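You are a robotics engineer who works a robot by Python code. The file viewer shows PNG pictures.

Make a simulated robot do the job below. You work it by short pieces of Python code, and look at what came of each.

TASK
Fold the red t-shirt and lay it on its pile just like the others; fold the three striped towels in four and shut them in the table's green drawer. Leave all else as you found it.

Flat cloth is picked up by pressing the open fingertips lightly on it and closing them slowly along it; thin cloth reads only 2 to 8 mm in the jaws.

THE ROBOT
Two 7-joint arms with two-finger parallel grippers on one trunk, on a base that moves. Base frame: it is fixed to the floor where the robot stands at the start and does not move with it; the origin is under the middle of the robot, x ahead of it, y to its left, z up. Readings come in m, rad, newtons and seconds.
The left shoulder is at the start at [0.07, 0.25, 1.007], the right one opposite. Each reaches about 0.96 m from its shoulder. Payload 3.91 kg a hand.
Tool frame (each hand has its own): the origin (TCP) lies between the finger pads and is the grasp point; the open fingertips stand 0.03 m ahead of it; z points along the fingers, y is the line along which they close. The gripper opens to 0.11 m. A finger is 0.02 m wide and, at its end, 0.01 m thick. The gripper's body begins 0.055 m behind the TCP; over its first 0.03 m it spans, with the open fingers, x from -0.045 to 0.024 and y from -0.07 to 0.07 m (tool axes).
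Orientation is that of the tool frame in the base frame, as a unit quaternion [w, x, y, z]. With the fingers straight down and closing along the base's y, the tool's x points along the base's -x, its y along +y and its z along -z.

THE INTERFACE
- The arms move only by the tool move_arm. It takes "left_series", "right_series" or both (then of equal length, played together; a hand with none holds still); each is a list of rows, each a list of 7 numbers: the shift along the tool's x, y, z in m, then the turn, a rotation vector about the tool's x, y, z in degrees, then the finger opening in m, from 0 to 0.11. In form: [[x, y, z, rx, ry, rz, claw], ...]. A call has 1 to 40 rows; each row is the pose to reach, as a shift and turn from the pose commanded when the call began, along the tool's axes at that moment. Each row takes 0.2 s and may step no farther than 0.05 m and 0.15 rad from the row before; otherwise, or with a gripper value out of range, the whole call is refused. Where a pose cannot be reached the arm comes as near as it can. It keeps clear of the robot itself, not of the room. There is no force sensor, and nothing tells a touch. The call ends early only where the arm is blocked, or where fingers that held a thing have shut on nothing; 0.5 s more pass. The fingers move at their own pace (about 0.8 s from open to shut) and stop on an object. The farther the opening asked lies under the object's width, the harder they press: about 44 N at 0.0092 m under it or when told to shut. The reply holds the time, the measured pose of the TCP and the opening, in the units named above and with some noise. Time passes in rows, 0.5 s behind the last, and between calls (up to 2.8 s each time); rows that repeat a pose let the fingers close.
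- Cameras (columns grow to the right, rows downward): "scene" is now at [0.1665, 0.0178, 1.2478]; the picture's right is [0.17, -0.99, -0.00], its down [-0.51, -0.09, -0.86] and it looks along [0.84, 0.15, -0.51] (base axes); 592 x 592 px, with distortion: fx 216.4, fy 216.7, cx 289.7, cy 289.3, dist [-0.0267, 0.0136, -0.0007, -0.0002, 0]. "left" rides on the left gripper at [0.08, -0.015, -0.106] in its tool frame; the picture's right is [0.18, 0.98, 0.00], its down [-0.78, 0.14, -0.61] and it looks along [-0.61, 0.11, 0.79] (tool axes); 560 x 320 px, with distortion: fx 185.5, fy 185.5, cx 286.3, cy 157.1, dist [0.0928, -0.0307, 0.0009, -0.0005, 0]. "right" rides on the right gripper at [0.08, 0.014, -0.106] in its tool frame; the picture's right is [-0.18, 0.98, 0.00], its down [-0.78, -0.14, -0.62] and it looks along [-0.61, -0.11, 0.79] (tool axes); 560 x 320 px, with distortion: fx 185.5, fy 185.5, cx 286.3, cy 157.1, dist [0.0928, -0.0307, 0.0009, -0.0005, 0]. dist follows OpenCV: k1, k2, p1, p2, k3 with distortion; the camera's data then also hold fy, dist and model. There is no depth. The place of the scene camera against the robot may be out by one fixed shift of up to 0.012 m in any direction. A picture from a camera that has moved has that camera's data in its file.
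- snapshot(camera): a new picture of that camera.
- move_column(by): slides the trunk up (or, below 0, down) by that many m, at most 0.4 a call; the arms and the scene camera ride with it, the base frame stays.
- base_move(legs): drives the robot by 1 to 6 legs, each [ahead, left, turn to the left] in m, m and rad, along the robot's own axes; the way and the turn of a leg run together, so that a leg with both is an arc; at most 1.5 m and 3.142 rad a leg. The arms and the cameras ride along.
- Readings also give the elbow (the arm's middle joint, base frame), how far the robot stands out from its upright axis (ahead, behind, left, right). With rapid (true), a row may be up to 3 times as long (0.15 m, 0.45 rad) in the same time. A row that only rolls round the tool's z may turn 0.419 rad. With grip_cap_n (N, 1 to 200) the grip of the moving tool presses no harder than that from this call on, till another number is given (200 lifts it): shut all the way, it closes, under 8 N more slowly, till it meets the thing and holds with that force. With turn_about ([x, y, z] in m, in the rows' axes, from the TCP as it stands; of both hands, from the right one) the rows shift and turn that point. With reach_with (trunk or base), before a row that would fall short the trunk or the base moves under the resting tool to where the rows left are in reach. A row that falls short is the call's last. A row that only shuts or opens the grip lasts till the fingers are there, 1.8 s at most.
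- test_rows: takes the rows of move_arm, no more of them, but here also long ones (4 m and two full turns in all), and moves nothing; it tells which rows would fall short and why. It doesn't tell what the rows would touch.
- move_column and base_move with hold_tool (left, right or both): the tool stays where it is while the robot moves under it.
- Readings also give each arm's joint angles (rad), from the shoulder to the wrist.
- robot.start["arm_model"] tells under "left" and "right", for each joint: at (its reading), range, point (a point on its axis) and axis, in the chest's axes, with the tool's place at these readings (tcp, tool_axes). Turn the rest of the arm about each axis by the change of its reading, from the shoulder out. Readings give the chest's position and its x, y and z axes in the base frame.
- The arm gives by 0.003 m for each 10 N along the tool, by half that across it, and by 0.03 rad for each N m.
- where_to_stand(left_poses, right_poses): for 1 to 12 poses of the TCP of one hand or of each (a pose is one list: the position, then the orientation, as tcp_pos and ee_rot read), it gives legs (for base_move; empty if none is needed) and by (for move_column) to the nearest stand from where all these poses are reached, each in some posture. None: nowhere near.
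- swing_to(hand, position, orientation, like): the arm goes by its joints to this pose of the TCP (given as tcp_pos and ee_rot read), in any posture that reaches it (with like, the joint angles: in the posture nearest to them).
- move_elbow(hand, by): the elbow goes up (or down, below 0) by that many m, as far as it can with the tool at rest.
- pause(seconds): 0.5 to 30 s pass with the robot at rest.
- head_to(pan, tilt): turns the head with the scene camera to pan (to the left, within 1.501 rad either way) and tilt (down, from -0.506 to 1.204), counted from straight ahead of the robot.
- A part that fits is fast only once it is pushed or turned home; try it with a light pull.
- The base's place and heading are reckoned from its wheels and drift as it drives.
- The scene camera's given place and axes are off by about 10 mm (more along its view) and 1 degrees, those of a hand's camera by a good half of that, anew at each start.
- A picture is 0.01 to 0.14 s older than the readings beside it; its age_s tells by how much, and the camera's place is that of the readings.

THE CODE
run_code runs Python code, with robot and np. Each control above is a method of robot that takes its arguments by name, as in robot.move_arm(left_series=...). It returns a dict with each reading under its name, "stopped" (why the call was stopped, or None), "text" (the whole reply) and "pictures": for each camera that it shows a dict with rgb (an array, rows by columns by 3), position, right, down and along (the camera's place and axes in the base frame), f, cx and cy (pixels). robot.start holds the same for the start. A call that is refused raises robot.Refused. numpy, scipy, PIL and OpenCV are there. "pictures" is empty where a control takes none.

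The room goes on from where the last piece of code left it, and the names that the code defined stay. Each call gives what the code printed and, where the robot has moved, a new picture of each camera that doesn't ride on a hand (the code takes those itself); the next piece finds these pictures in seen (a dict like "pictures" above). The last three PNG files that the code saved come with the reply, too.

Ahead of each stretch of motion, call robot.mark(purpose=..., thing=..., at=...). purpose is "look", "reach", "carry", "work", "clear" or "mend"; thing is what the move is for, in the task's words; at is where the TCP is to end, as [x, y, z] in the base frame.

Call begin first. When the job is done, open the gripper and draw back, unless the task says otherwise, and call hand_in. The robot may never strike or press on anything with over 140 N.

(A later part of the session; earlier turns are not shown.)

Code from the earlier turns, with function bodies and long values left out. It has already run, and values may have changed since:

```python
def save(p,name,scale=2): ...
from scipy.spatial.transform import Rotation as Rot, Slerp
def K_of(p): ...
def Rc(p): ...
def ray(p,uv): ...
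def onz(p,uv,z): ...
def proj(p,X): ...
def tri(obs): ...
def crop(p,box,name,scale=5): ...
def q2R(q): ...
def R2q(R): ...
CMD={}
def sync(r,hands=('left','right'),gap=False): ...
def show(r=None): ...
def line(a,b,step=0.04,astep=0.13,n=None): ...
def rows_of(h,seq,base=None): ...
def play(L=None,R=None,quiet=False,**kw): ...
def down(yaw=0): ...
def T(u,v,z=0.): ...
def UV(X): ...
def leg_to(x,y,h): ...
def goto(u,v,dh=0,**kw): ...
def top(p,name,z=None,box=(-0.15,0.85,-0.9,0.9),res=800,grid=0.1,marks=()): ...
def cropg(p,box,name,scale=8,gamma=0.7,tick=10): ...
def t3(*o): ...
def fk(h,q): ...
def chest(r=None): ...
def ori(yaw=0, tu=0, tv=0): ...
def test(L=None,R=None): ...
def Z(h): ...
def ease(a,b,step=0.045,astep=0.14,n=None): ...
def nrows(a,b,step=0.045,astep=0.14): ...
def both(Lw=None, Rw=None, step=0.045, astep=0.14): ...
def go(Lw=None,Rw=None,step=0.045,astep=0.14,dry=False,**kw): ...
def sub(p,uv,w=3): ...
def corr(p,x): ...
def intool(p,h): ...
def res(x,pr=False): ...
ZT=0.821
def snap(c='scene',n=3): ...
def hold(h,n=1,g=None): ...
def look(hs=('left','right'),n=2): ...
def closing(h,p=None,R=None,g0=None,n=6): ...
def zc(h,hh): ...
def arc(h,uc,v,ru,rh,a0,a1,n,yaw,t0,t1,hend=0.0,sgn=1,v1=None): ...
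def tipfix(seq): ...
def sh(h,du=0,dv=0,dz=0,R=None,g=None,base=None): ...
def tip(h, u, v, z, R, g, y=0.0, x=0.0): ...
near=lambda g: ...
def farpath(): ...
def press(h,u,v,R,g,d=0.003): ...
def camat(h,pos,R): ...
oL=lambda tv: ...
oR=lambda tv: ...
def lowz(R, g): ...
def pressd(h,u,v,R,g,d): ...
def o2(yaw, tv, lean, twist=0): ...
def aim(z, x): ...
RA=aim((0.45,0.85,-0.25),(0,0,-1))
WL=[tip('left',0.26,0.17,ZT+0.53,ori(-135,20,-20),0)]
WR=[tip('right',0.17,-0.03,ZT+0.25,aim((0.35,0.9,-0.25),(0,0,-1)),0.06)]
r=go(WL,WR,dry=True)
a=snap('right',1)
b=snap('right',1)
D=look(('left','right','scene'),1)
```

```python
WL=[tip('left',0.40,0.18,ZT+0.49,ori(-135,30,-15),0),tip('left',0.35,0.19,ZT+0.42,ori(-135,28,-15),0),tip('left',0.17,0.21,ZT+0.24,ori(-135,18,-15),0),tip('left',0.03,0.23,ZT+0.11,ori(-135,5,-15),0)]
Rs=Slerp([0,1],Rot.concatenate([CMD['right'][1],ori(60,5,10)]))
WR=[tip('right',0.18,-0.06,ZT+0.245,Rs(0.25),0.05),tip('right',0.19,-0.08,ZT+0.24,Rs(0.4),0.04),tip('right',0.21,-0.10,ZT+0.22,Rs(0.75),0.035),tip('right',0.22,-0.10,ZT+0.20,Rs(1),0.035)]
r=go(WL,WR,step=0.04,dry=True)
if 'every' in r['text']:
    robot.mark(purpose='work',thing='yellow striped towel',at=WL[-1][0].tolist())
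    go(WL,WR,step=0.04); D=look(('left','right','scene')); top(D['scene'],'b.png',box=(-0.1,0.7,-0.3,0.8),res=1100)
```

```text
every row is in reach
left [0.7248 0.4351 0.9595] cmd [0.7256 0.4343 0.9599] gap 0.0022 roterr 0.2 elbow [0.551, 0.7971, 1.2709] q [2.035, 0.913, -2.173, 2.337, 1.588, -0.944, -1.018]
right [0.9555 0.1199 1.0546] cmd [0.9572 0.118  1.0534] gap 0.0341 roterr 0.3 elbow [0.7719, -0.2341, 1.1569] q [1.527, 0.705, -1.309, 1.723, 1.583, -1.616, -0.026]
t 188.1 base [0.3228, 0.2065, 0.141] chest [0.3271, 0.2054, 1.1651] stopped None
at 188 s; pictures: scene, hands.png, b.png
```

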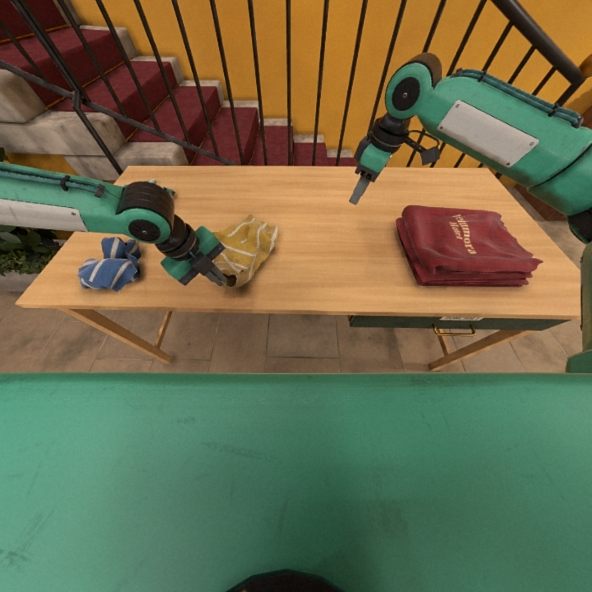

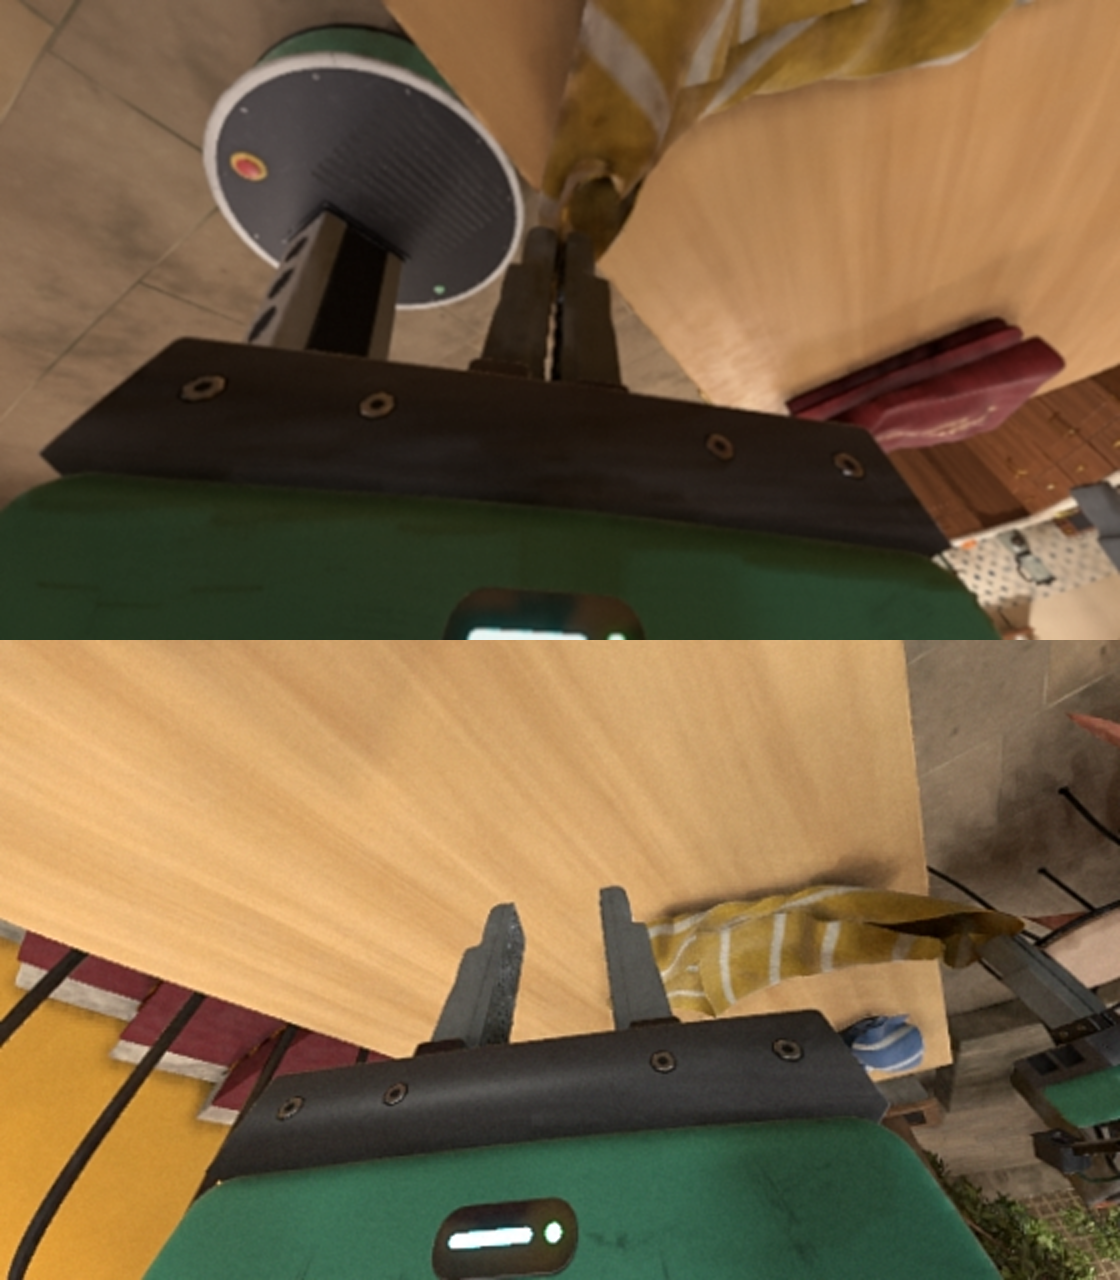

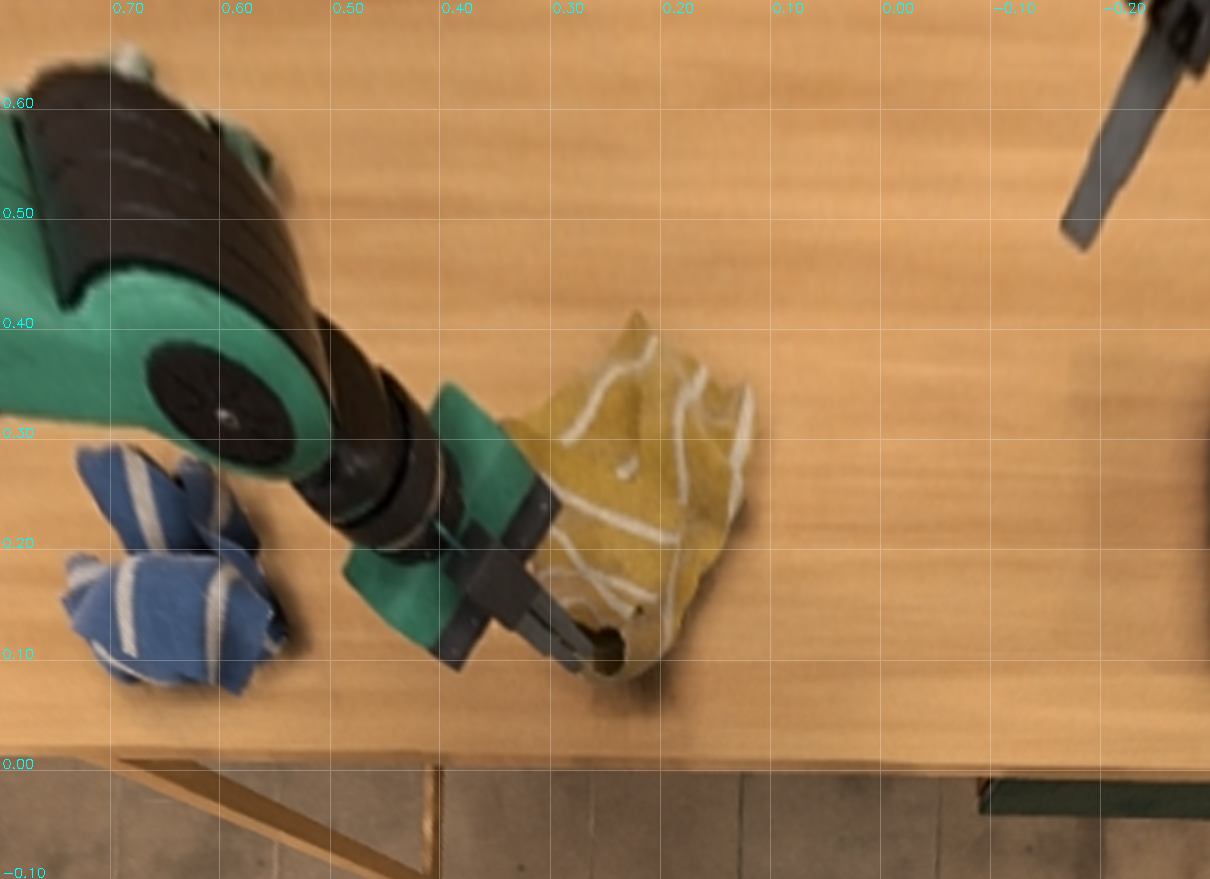

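```python
D=look(('left','right','scene'),4); D8=D
cropg(D['scene'],(195,205,290,295),'a.png',11,gamma=0.9)
cropg(D['right'],(295,105,520,200),'b.png',6,gamma=0.8)
cropg(D['left'],(260,0,520,140),'c.png',5,gamma=0.8)
```

```text
at 188 s; pictures: a.png, b.png, c.png
```

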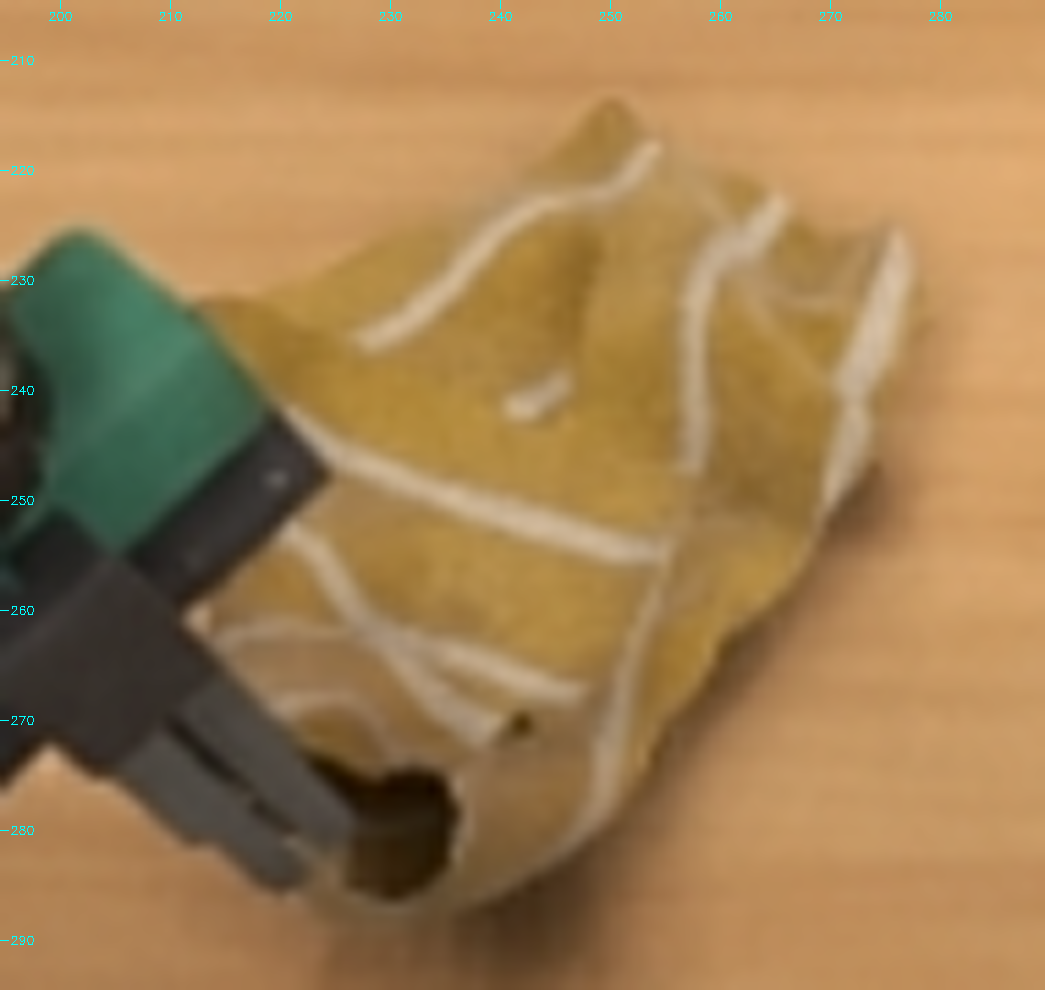

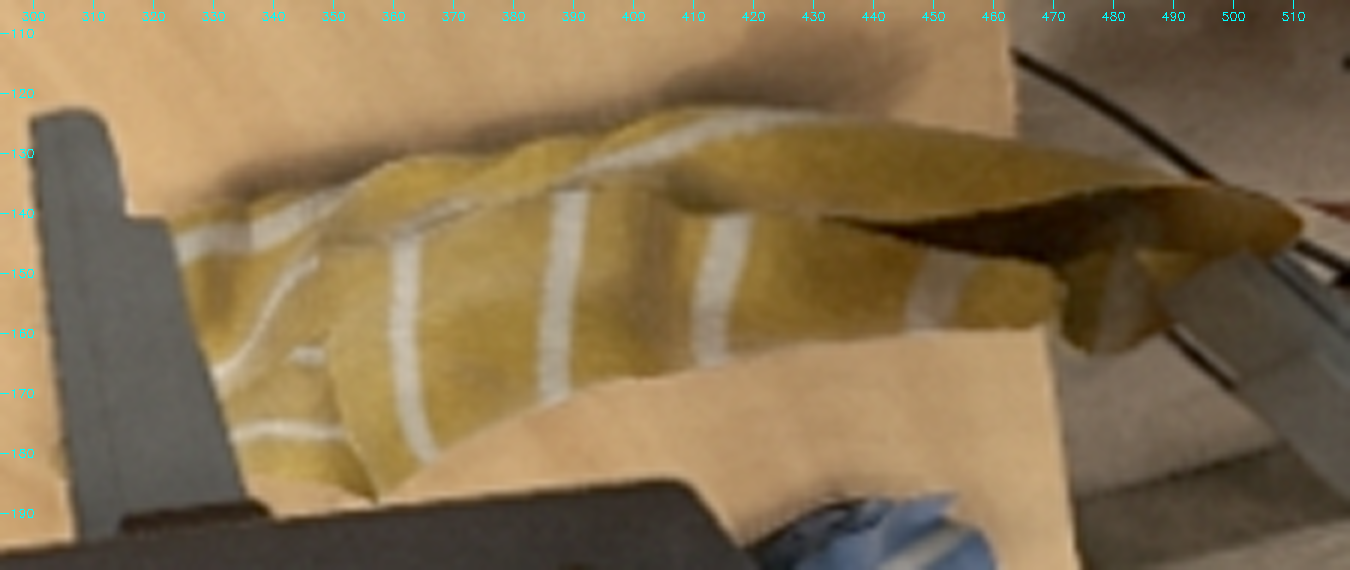

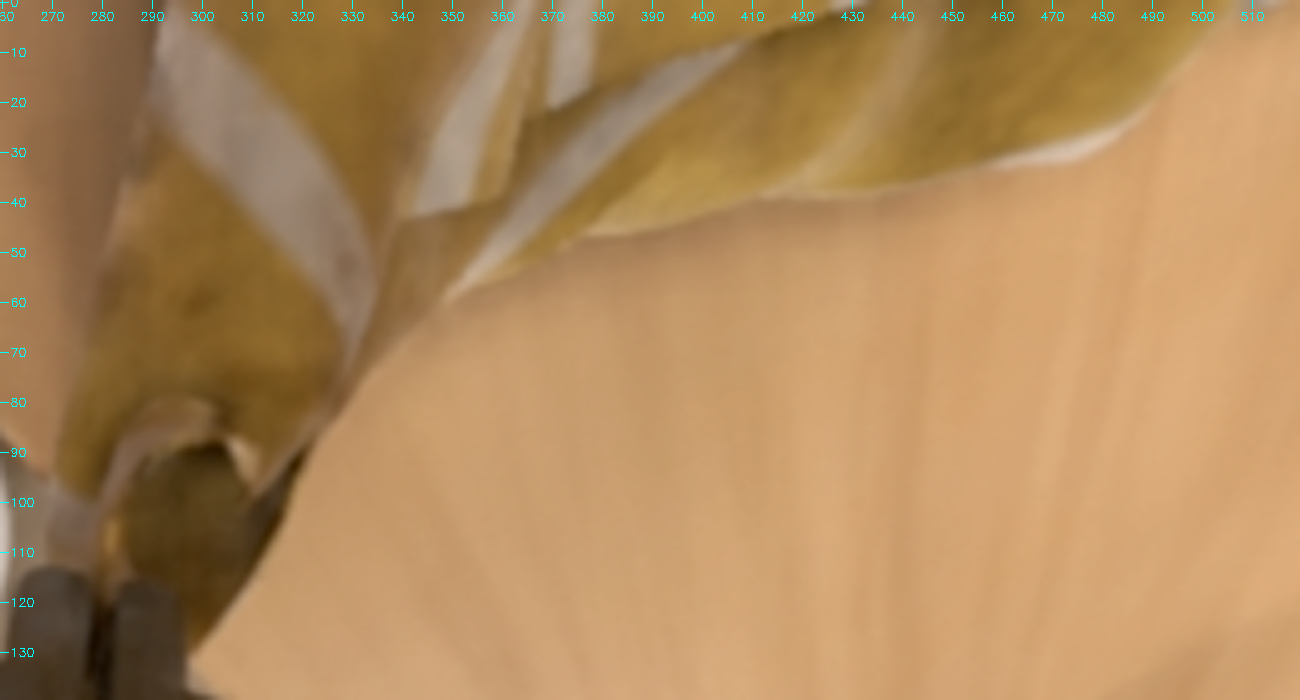

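```python
WR=[tip('right',0.33,0.19,ZT+0.11,ori(95,5,10),0.035)]
r=go(None,WR,dry=True)
if 'every' in r['text']:
    robot.mark(purpose='reach',thing='yellow striped towel',at=T(0.34,0.2,0.865).tolist())
    go(None,WR); D=look(('left','right','scene')); cropg(D['right'],(160,20,460,200),'a.png',4,gamma=0.8)
```

```text
every row is in reach
left [0.7243 0.4363 0.9592] cmd [0.7256 0.4343 0.9599] gap 0.0022 roterr 0.2 elbow [0.5518, 0.7962, 1.2711] q [2.035, 0.911, -2.175, 2.337, 1.587, -0.942, -1.016]
right [1.029  0.422  0.9644] cmd [1.0299 0.4195 0.9634] gap 0.0341 roterr 0.4 elbow [0.8092, 0.075, 1.1349] q [1.485, -0.094, -1.419, 0.829, 1.429, -1.438, -0.735]
t 190.6 base [0.3227, 0.2065, 0.141] chest [0.3273, 0.2075, 1.1657] stopped None
at 191 s; pictures: scene, hands.png, a.png
```

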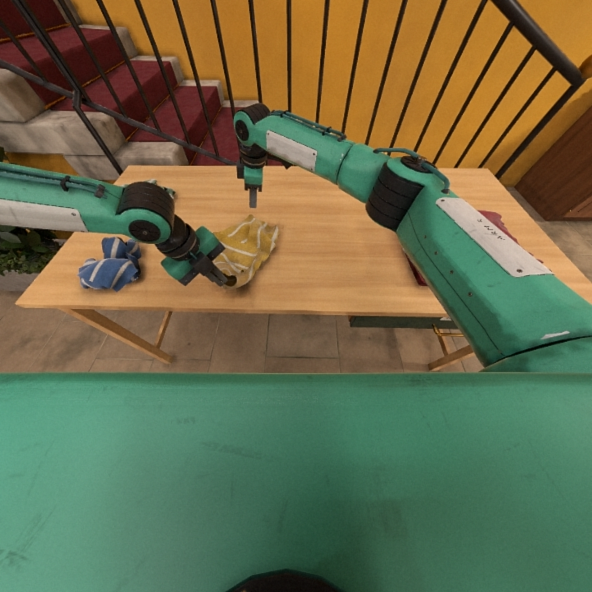

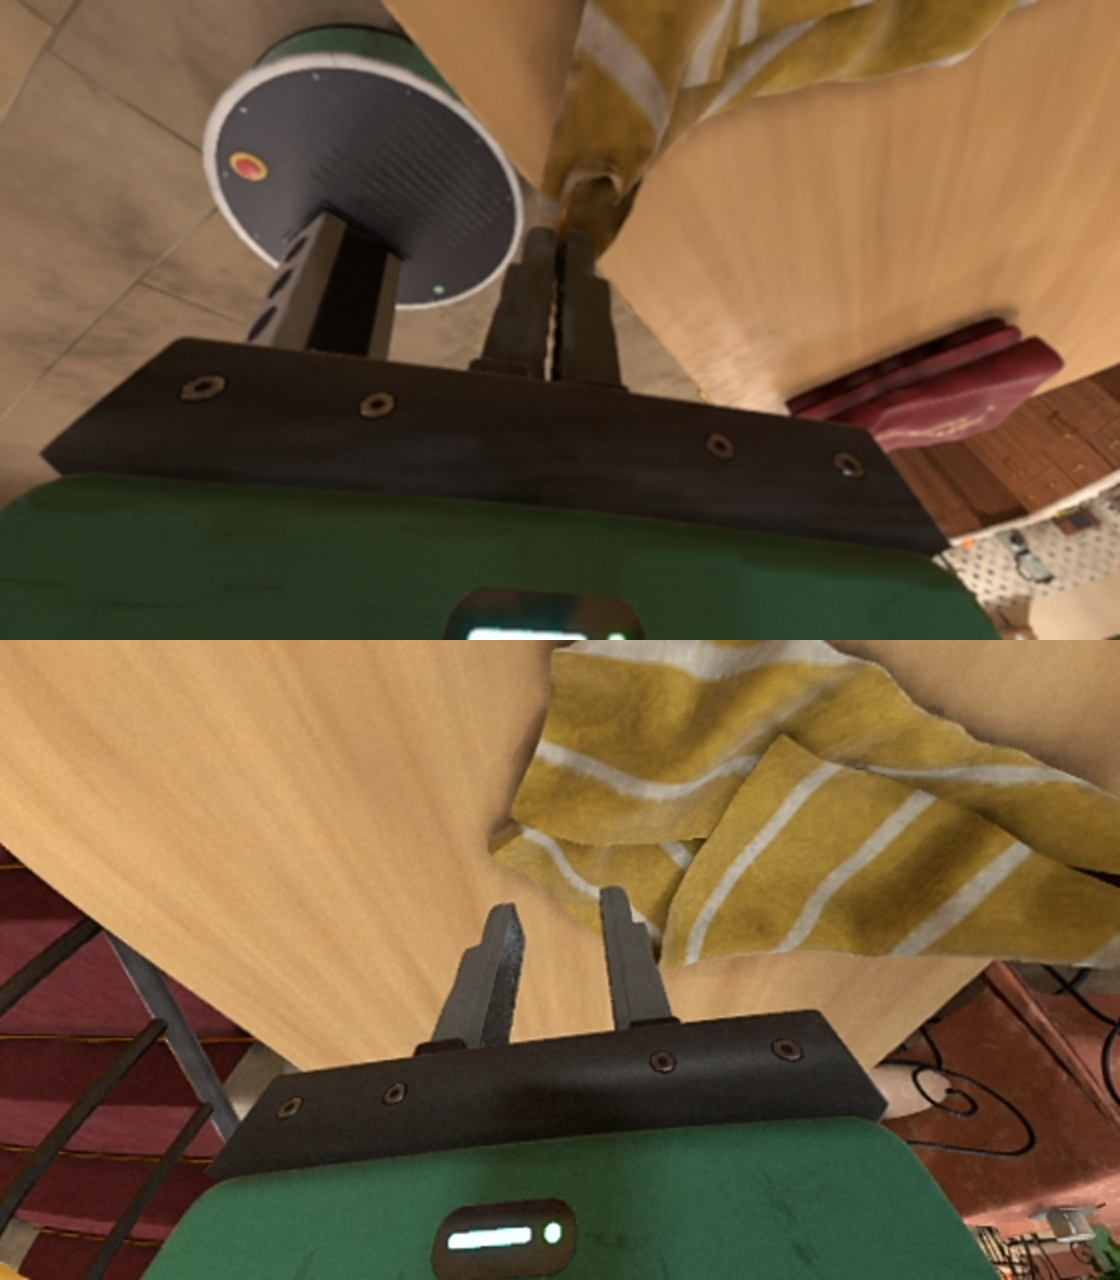

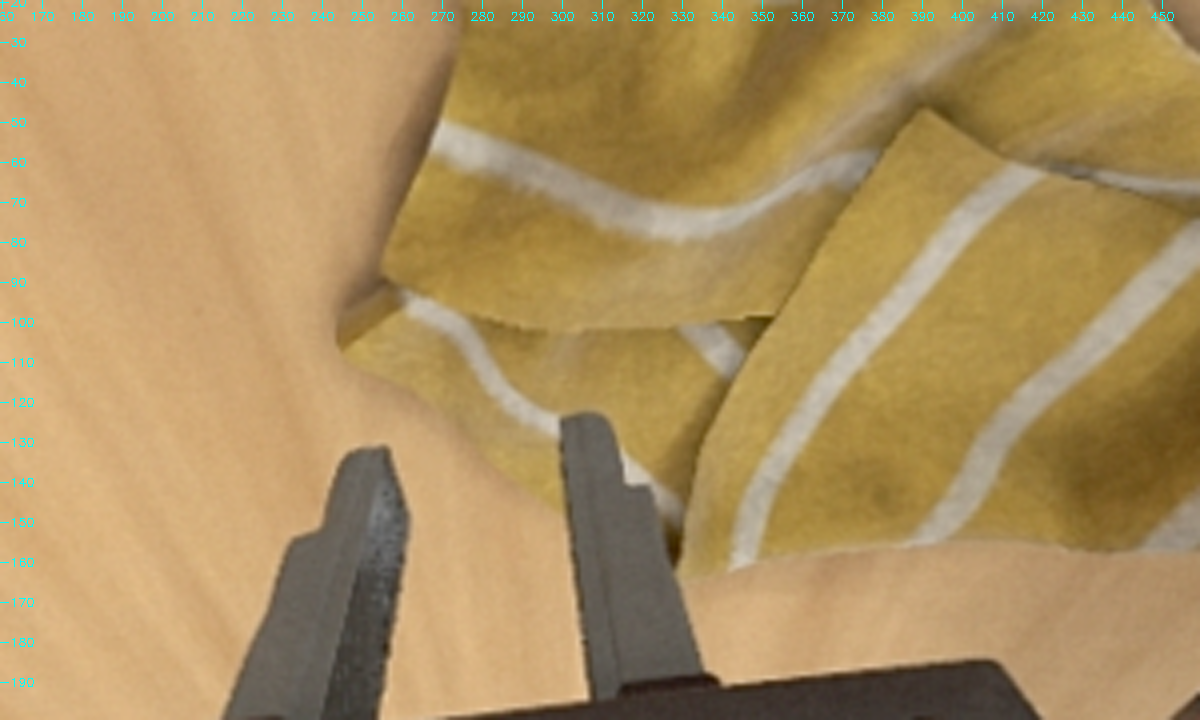

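```python
R9,S9=D['right'],D['scene']
t3((R9,(269,53)),(D8['scene'],(265.8,222.8)))
t3((R9,(255,88)),(D8['scene'],(256.5,218.5)))
t3((R9,(244,107)),(D8['scene'],(250,213.6)))
t3((R9,(391,46)),(D8['right'],(348,145)),(D8['scene'],(257,247)))
t3((R9,(418,62)),(D8['right'],(362,143.5)),(D8['scene'],(255,255)))
top(R9,'a.png',z=ZT+0.012,box=(0.2,0.46,0.08,0.34),res=3500,grid=0.02)
```

```text
[0.3435 0.1577 0.8399] [array([ 0.1, -3.3]), array([-0.8, -0.3])]
[0.366  0.1926 0.8413] [array([ 0.3, -2.9]), array([-0.8, -0.5])]
[0.3847 0.2155 0.847 ] [array([ 0.2, -1.3]), array([-0.4, -0.3])]
[0.2262 0.17   0.8335] [array([-4.6,  3.3]), array([1.5, 1.8]), array([2.1, 1.3])]
[0.1966 0.1809 0.8357] [array([-2.6, -3.4]), array([1.9, 0.3]), array([-0.2, -0.3])]
at 191 s; pictures: a.png
```

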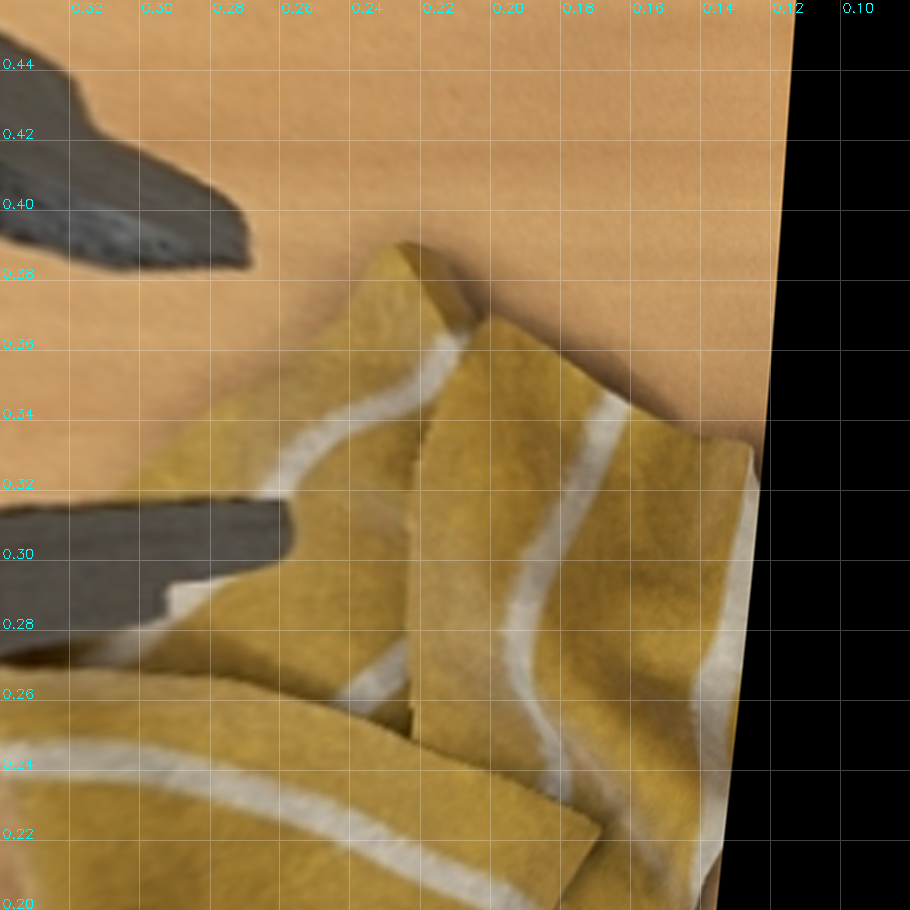

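```python
g=(0.343,0.196); Rg=ori(90,0,8)
_,R=both(None,[tip('right',*g,ZT+0.035,Rg,0.032),tip('right',*g,ZT+0.0035,Rg,0.032)],step=[0.035,0.012])
r=play(None,R,quiet=True); print(r['right_tcp_pos'],CMD['right'][0])
r=play(None,closing('right',n=5),quiet=True); print(r['right_finger_gap'])
if r['right_finger_gap']>0.0008:
    robot.mark(purpose='work',thing='yellow striped towel',at=T(0.33,0.13,0.95).tolist())
    go(None,[tip('right',0.335,0.15,ZT+0.09,Rg,0)],step=0.03)
D=look(('left','right','scene'))
```

```text
[1.0448, 0.4308, 0.8591] [1.0445 0.4284 0.8572]
0.0021
left [0.7245 0.4357 0.9592] cmd [0.7256 0.4343 0.9599] gap 0.0022 roterr 0.2 elbow [0.551, 0.797, 1.271] q [2.037, 0.913, -2.173, 2.339, 1.59, -0.944, -1.016]
right [1.0417 0.3831 0.9445] cmd [1.0423 0.3818 0.9437] gap 0.0021 roterr 0.4 elbow [0.8121, 0.064, 1.1259] q [1.466, -0.066, -1.417, 0.771, 1.471, -1.504, -0.738]
t 200.7 base [0.3227, 0.2065, 0.139] chest [0.3274, 0.2066, 1.1647] stopped None
at 201 s; pictures: scene, hands.png
```

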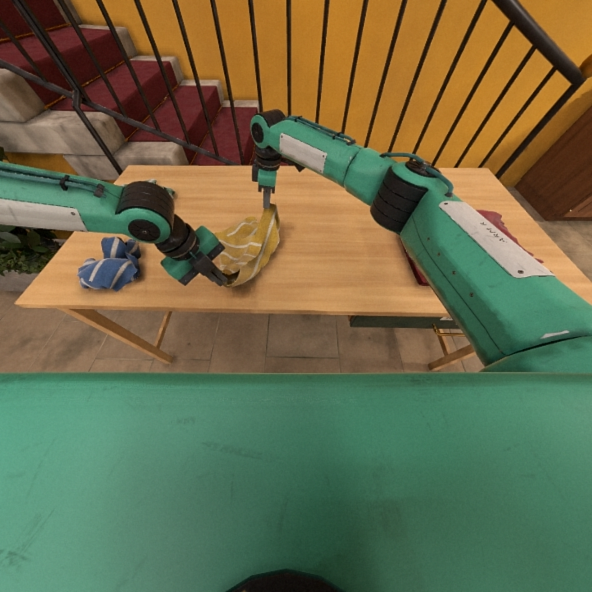

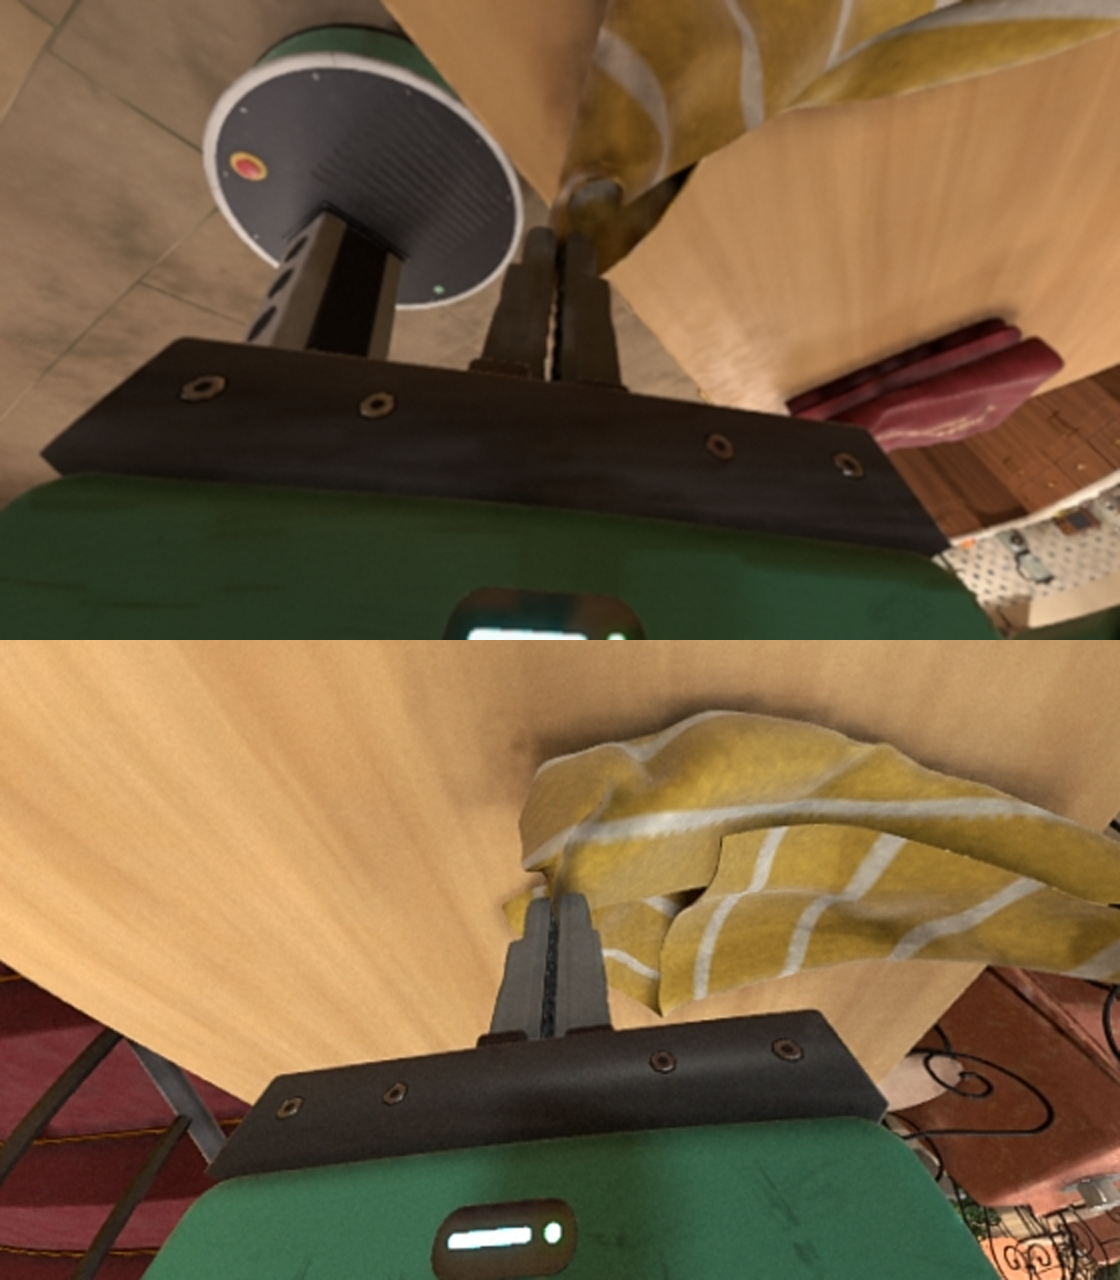

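```python
WL=[tip('left',0.12,0.27,ZT+0.24,ori(-120,15,-15),0),tip('left',0.26,0.30,ZT+0.34,ori(-100,28,-12),0),tip('left',0.36,0.31,ZT+0.37,ori(-90,35,-10),0)]
WR=[tip('right',0.34,0.04,ZT+0.24,ori(55,12,8),0),tip('right',0.36,-0.04,ZT+0.34,ori(20,26,8),0),tip('right',0.36,-0.06,ZT+0.37,ori(0,35,10),0)]
r=go(WL,WR,step=0.04,dry=True)
if 'every' in r['text']:
    robot.mark(purpose='work',thing='yellow striped towel',at=WL[-1][0].tolist())
    go(WL,WR,step=0.04); D=look(('left','right','scene'),1); cropg(D['scene'],(150,60,400,270),'a.png',5,gamma=0.9)
```

```text
every row is in reach
left [1.0269 0.5505 1.2164] cmd [1.0289 0.5505 1.2151] gap 0.0022 roterr 0.1 elbow [0.583, 0.7399, 1.3469] q [2.21, 0.707, -2.019, 1.477, 1.772, -1.026, -0.836]
right [1.0762 0.1735 1.2194] cmd [1.0766 0.1737 1.2181] gap 0.0021 roterr 0.1 elbow [0.7989, -0.1661, 1.2251] q [1.719, 0.517, -1.243, 1.454, 1.26, -1.477, 0.922]
t 204.8 base [0.3228, 0.2065, 0.139] chest [0.3278, 0.2058, 1.1659] stopped None
at 206 s; pictures: scene, hands.png, a.png
```

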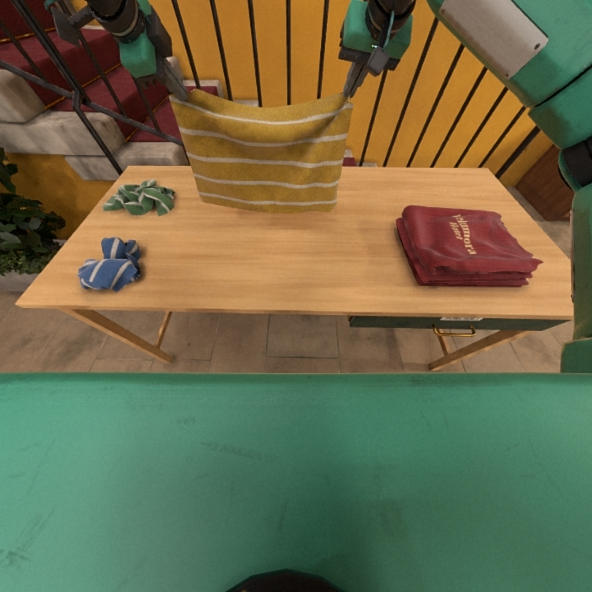

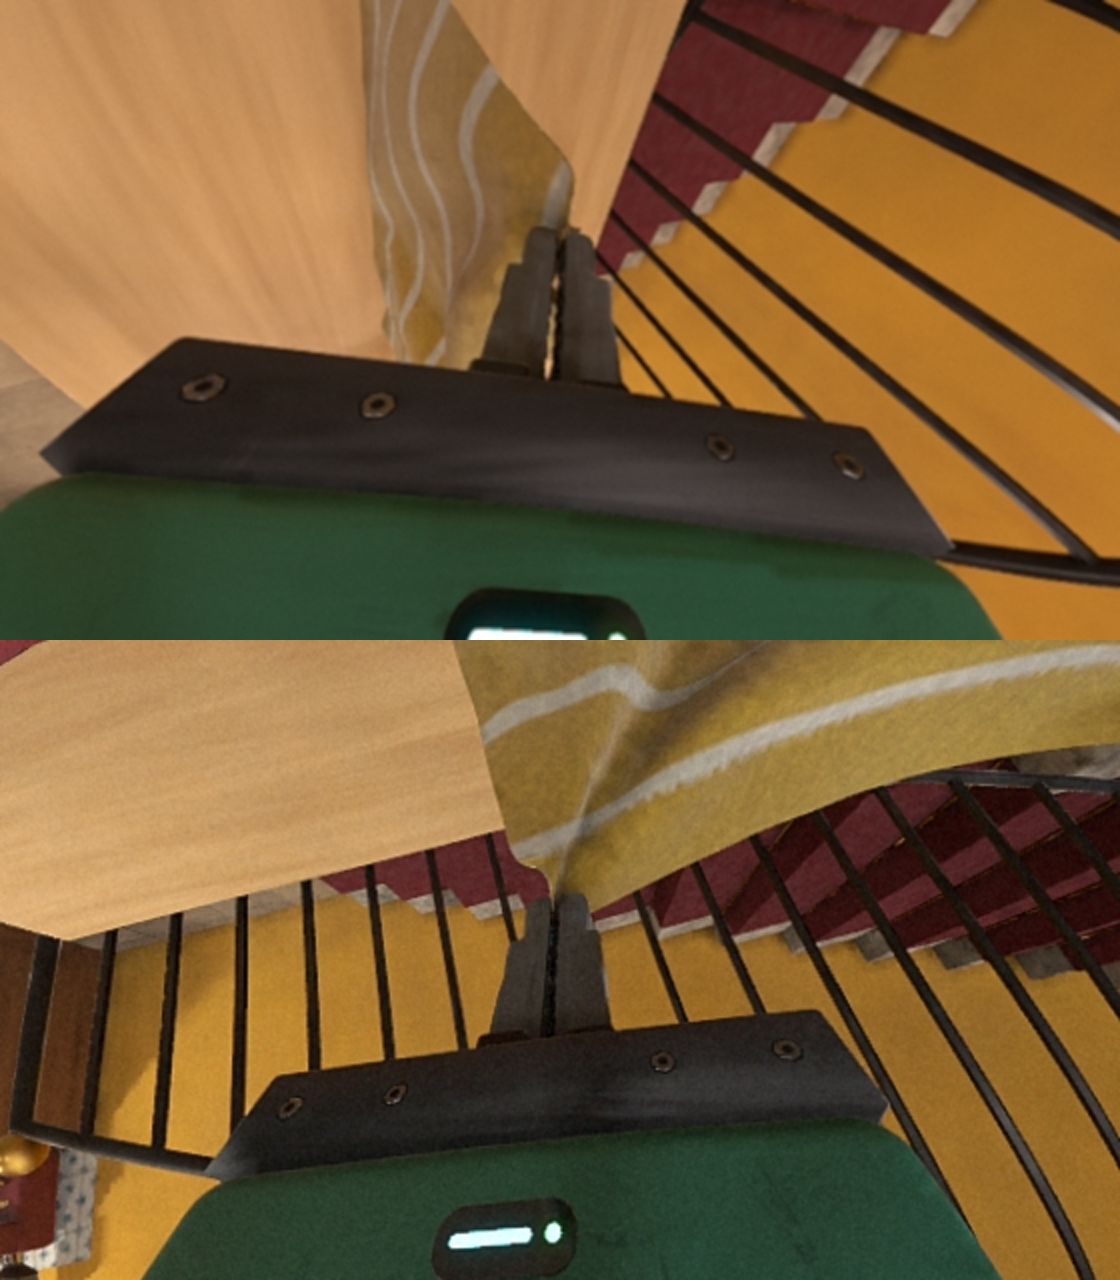

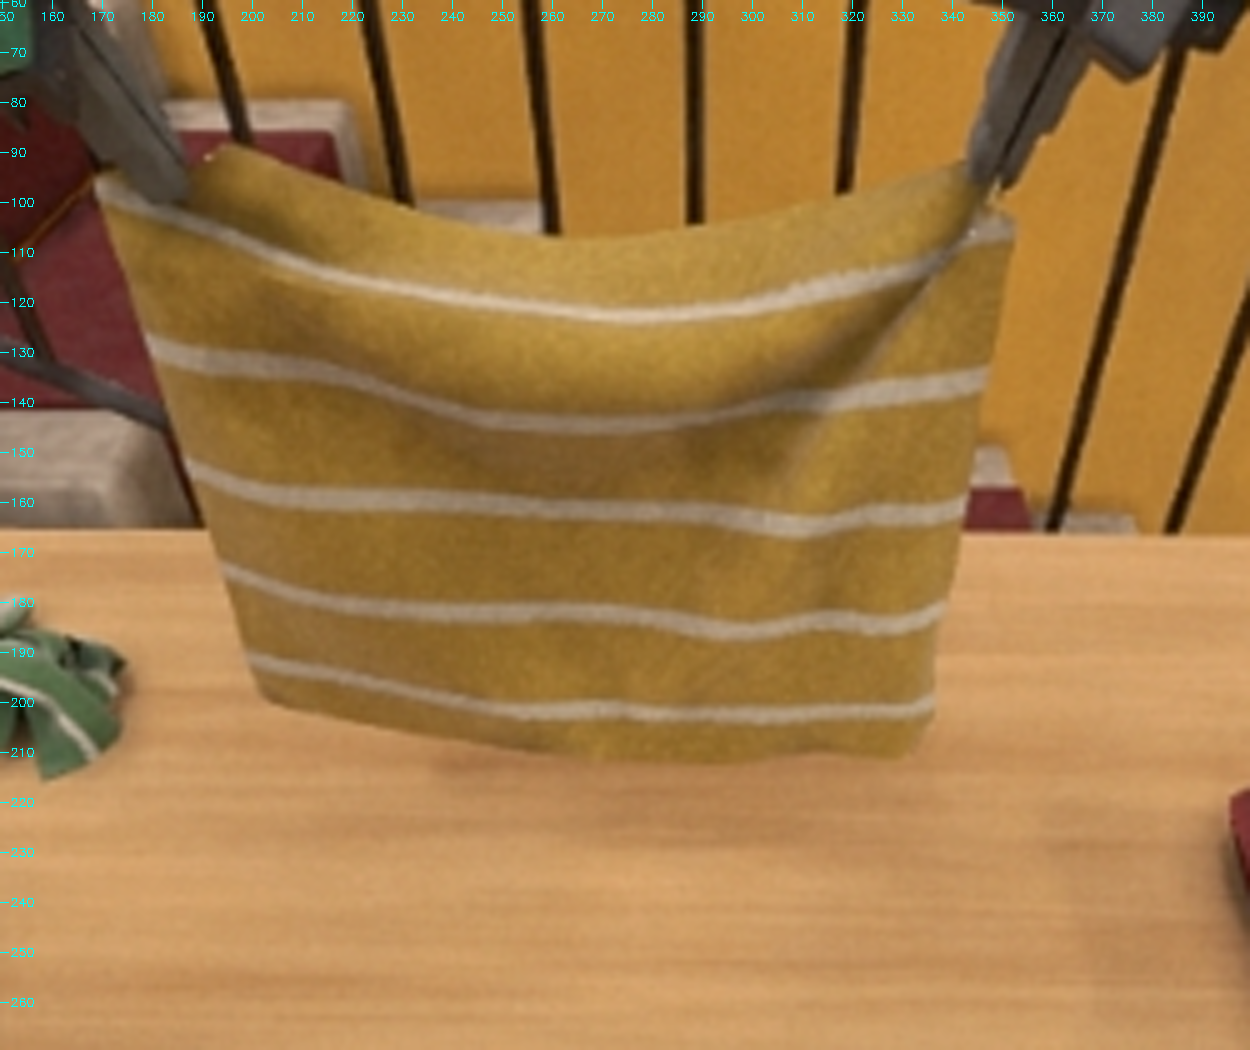

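```python
vL,vR=0.317,-0.067
def pair(u,h,tu,dl=0,dr=0,yl=-90,yr=0): return tip('left',u+dl,vL,ZT+h-0.012,ori(yl,tu,-8),0),tip('right',u+dr,vR,ZT+h,ori(yr,tu,8),0)
PP=[pair(0.41,0.335,38),pair(0.385,0.285,40),pair(0.28,0.17,40),pair(0.12,0.085,35,dl=0.012)]
WL,WR=[p[0] for p in PP],[p[1] for p in PP]
r=go(WL,WR,step=0.035,dry=True)
if 'every' in r['text']:
    robot.mark(purpose='work',thing='yellow striped towel',at=WL[-1][0].tolist())
    go(WL,WR,step=0.035); D=look(('left','right','scene')); top(D['scene'],'a.png',box=(-0.05,0.6,-0.25,0.55),res=1500,grid=0.05)
```

```text
every row is in reach
left [0.8007 0.5279 0.918 ] cmd [0.8019 0.5278 0.9183] gap 0.0022 roterr 0.1 elbow [0.5033, 0.8331, 1.204] q [1.826, 1.101, -2.169, 2.311, 0.756, -0.942, -0.056]
right [0.839  0.138  0.9335] cmd [0.8392 0.1376 0.9333] gap 0.0021 roterr 0.2 elbow [0.736, -0.2719, 1.0809] q [1.269, 0.815, -1.494, 2.332, 0.714, -1.433, 1.541]
t 210.2 base [0.3228, 0.2065, 0.139] chest [0.327, 0.2056, 1.1649] stopped None
at 211 s; pictures: scene, hands.png, a.png
```

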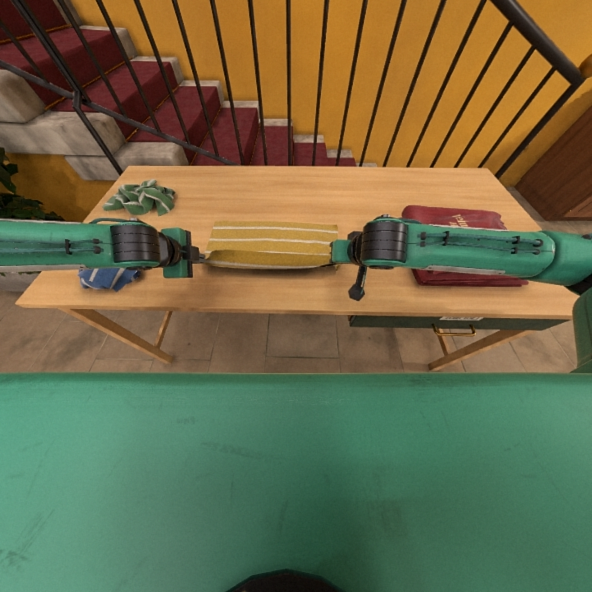

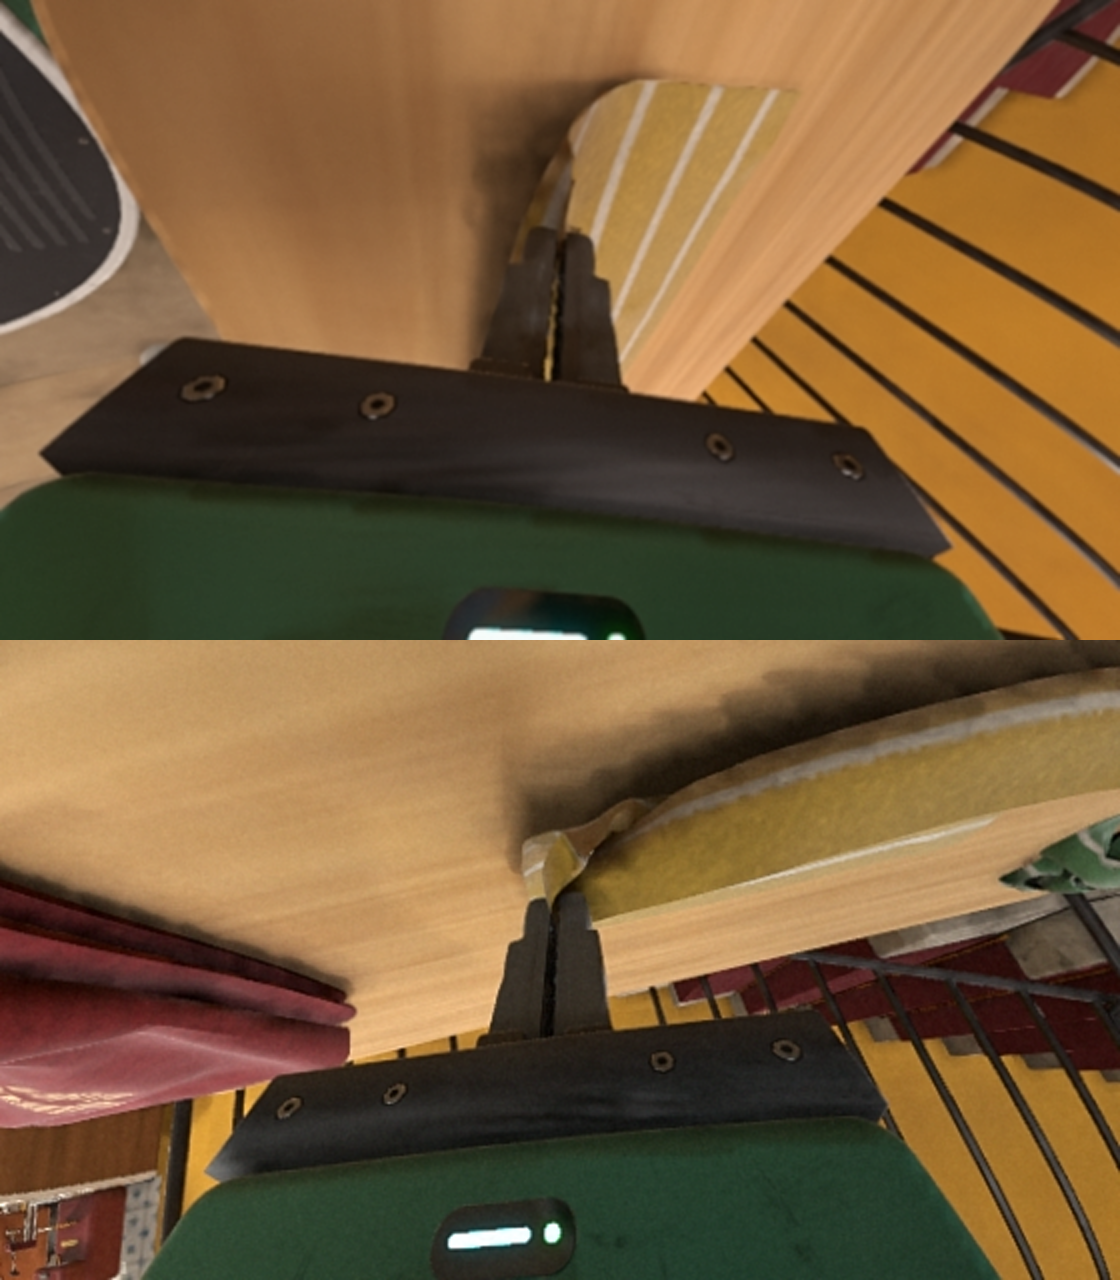

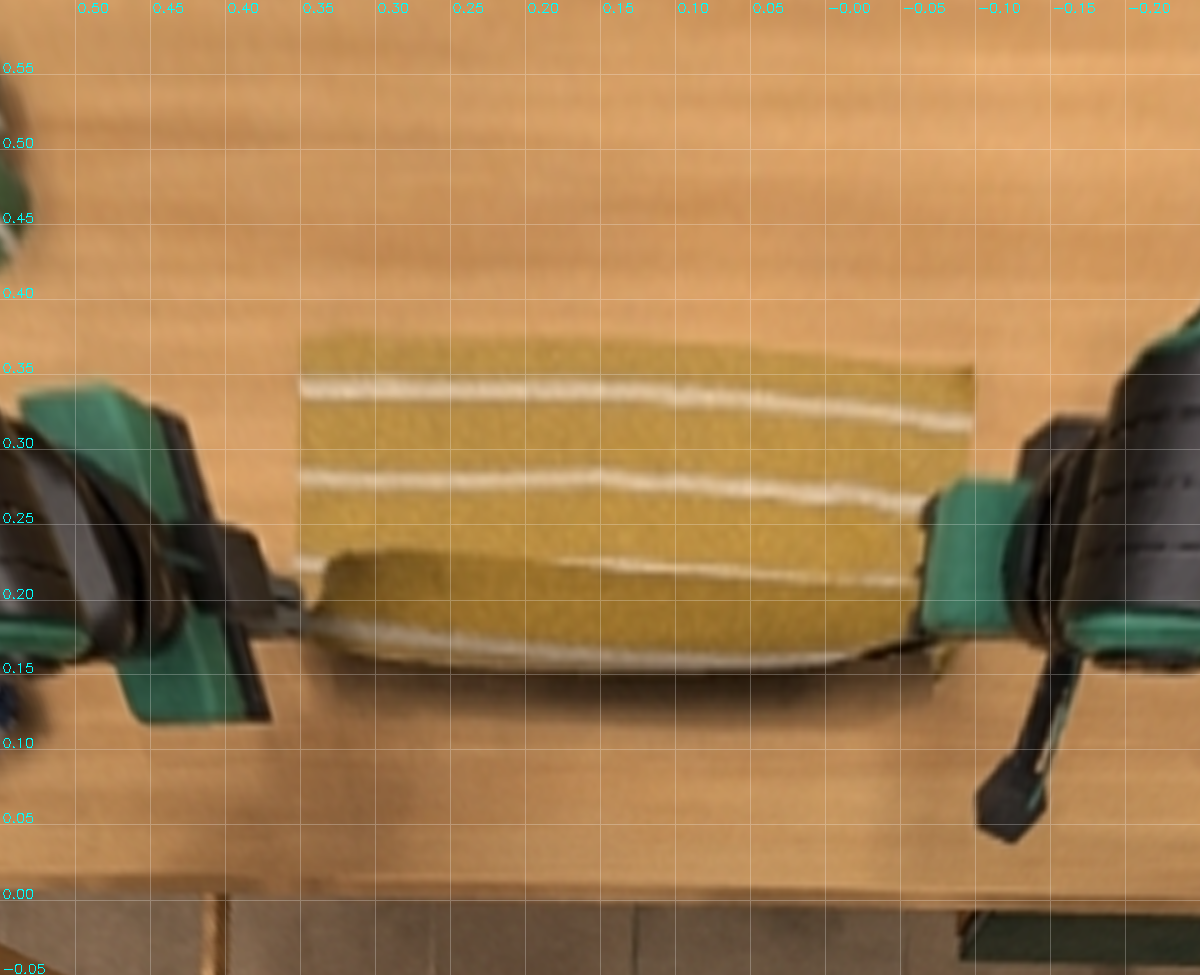

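```python
WL=[tip('left',0.215,0.319,ZT+0.105,ori(-90,25,-6),0),tip('left',0.295,0.319,ZT+0.068,ori(-91,12,-3),0),tip('left',0.333,0.319,ZT+0.014,ori(-92,3,0),0)]
WR=[tip('right',0.198,-0.065,ZT+0.115,ori(0,25,6),0),tip('right',0.28,-0.064,ZT+0.075,ori(-1,12,3),0),tip('right',0.322,-0.063,ZT+0.014,ori(-2,3,0),0)]
robot.mark(purpose='work',thing='yellow striped towel',at=WL[-1][0].tolist())
go(WL,WR,step=0.03); D=look(('left','right','scene')); top(D['scene'],'a.png',box=(-0.05,0.6,-0.25,0.55),res=1500,grid=0.05)
```

```text
left [1.0162 0.5538 0.8656] cmd [1.017  0.5531 0.865 ] gap 0.0022 roterr 0.4 elbow [0.6851, 0.692, 1.1951] q [1.677, 0.524, -2.082, 1.208, 1.799, -1.129, -0.984]
right [1.054  0.173  0.8679] cmd [1.0541 0.1728 0.868 ] gap 0.0021 roterr 0.1 elbow [0.809, -0.119, 1.0858] q [1.351, 0.393, -1.47, 1.215, 1.333, -1.475, 0.862]
t 213.8 base [0.3228, 0.2065, 0.139] chest [0.3284, 0.2058, 1.166] stopped None
at 214 s; pictures: scene, hands.png, a.png
```

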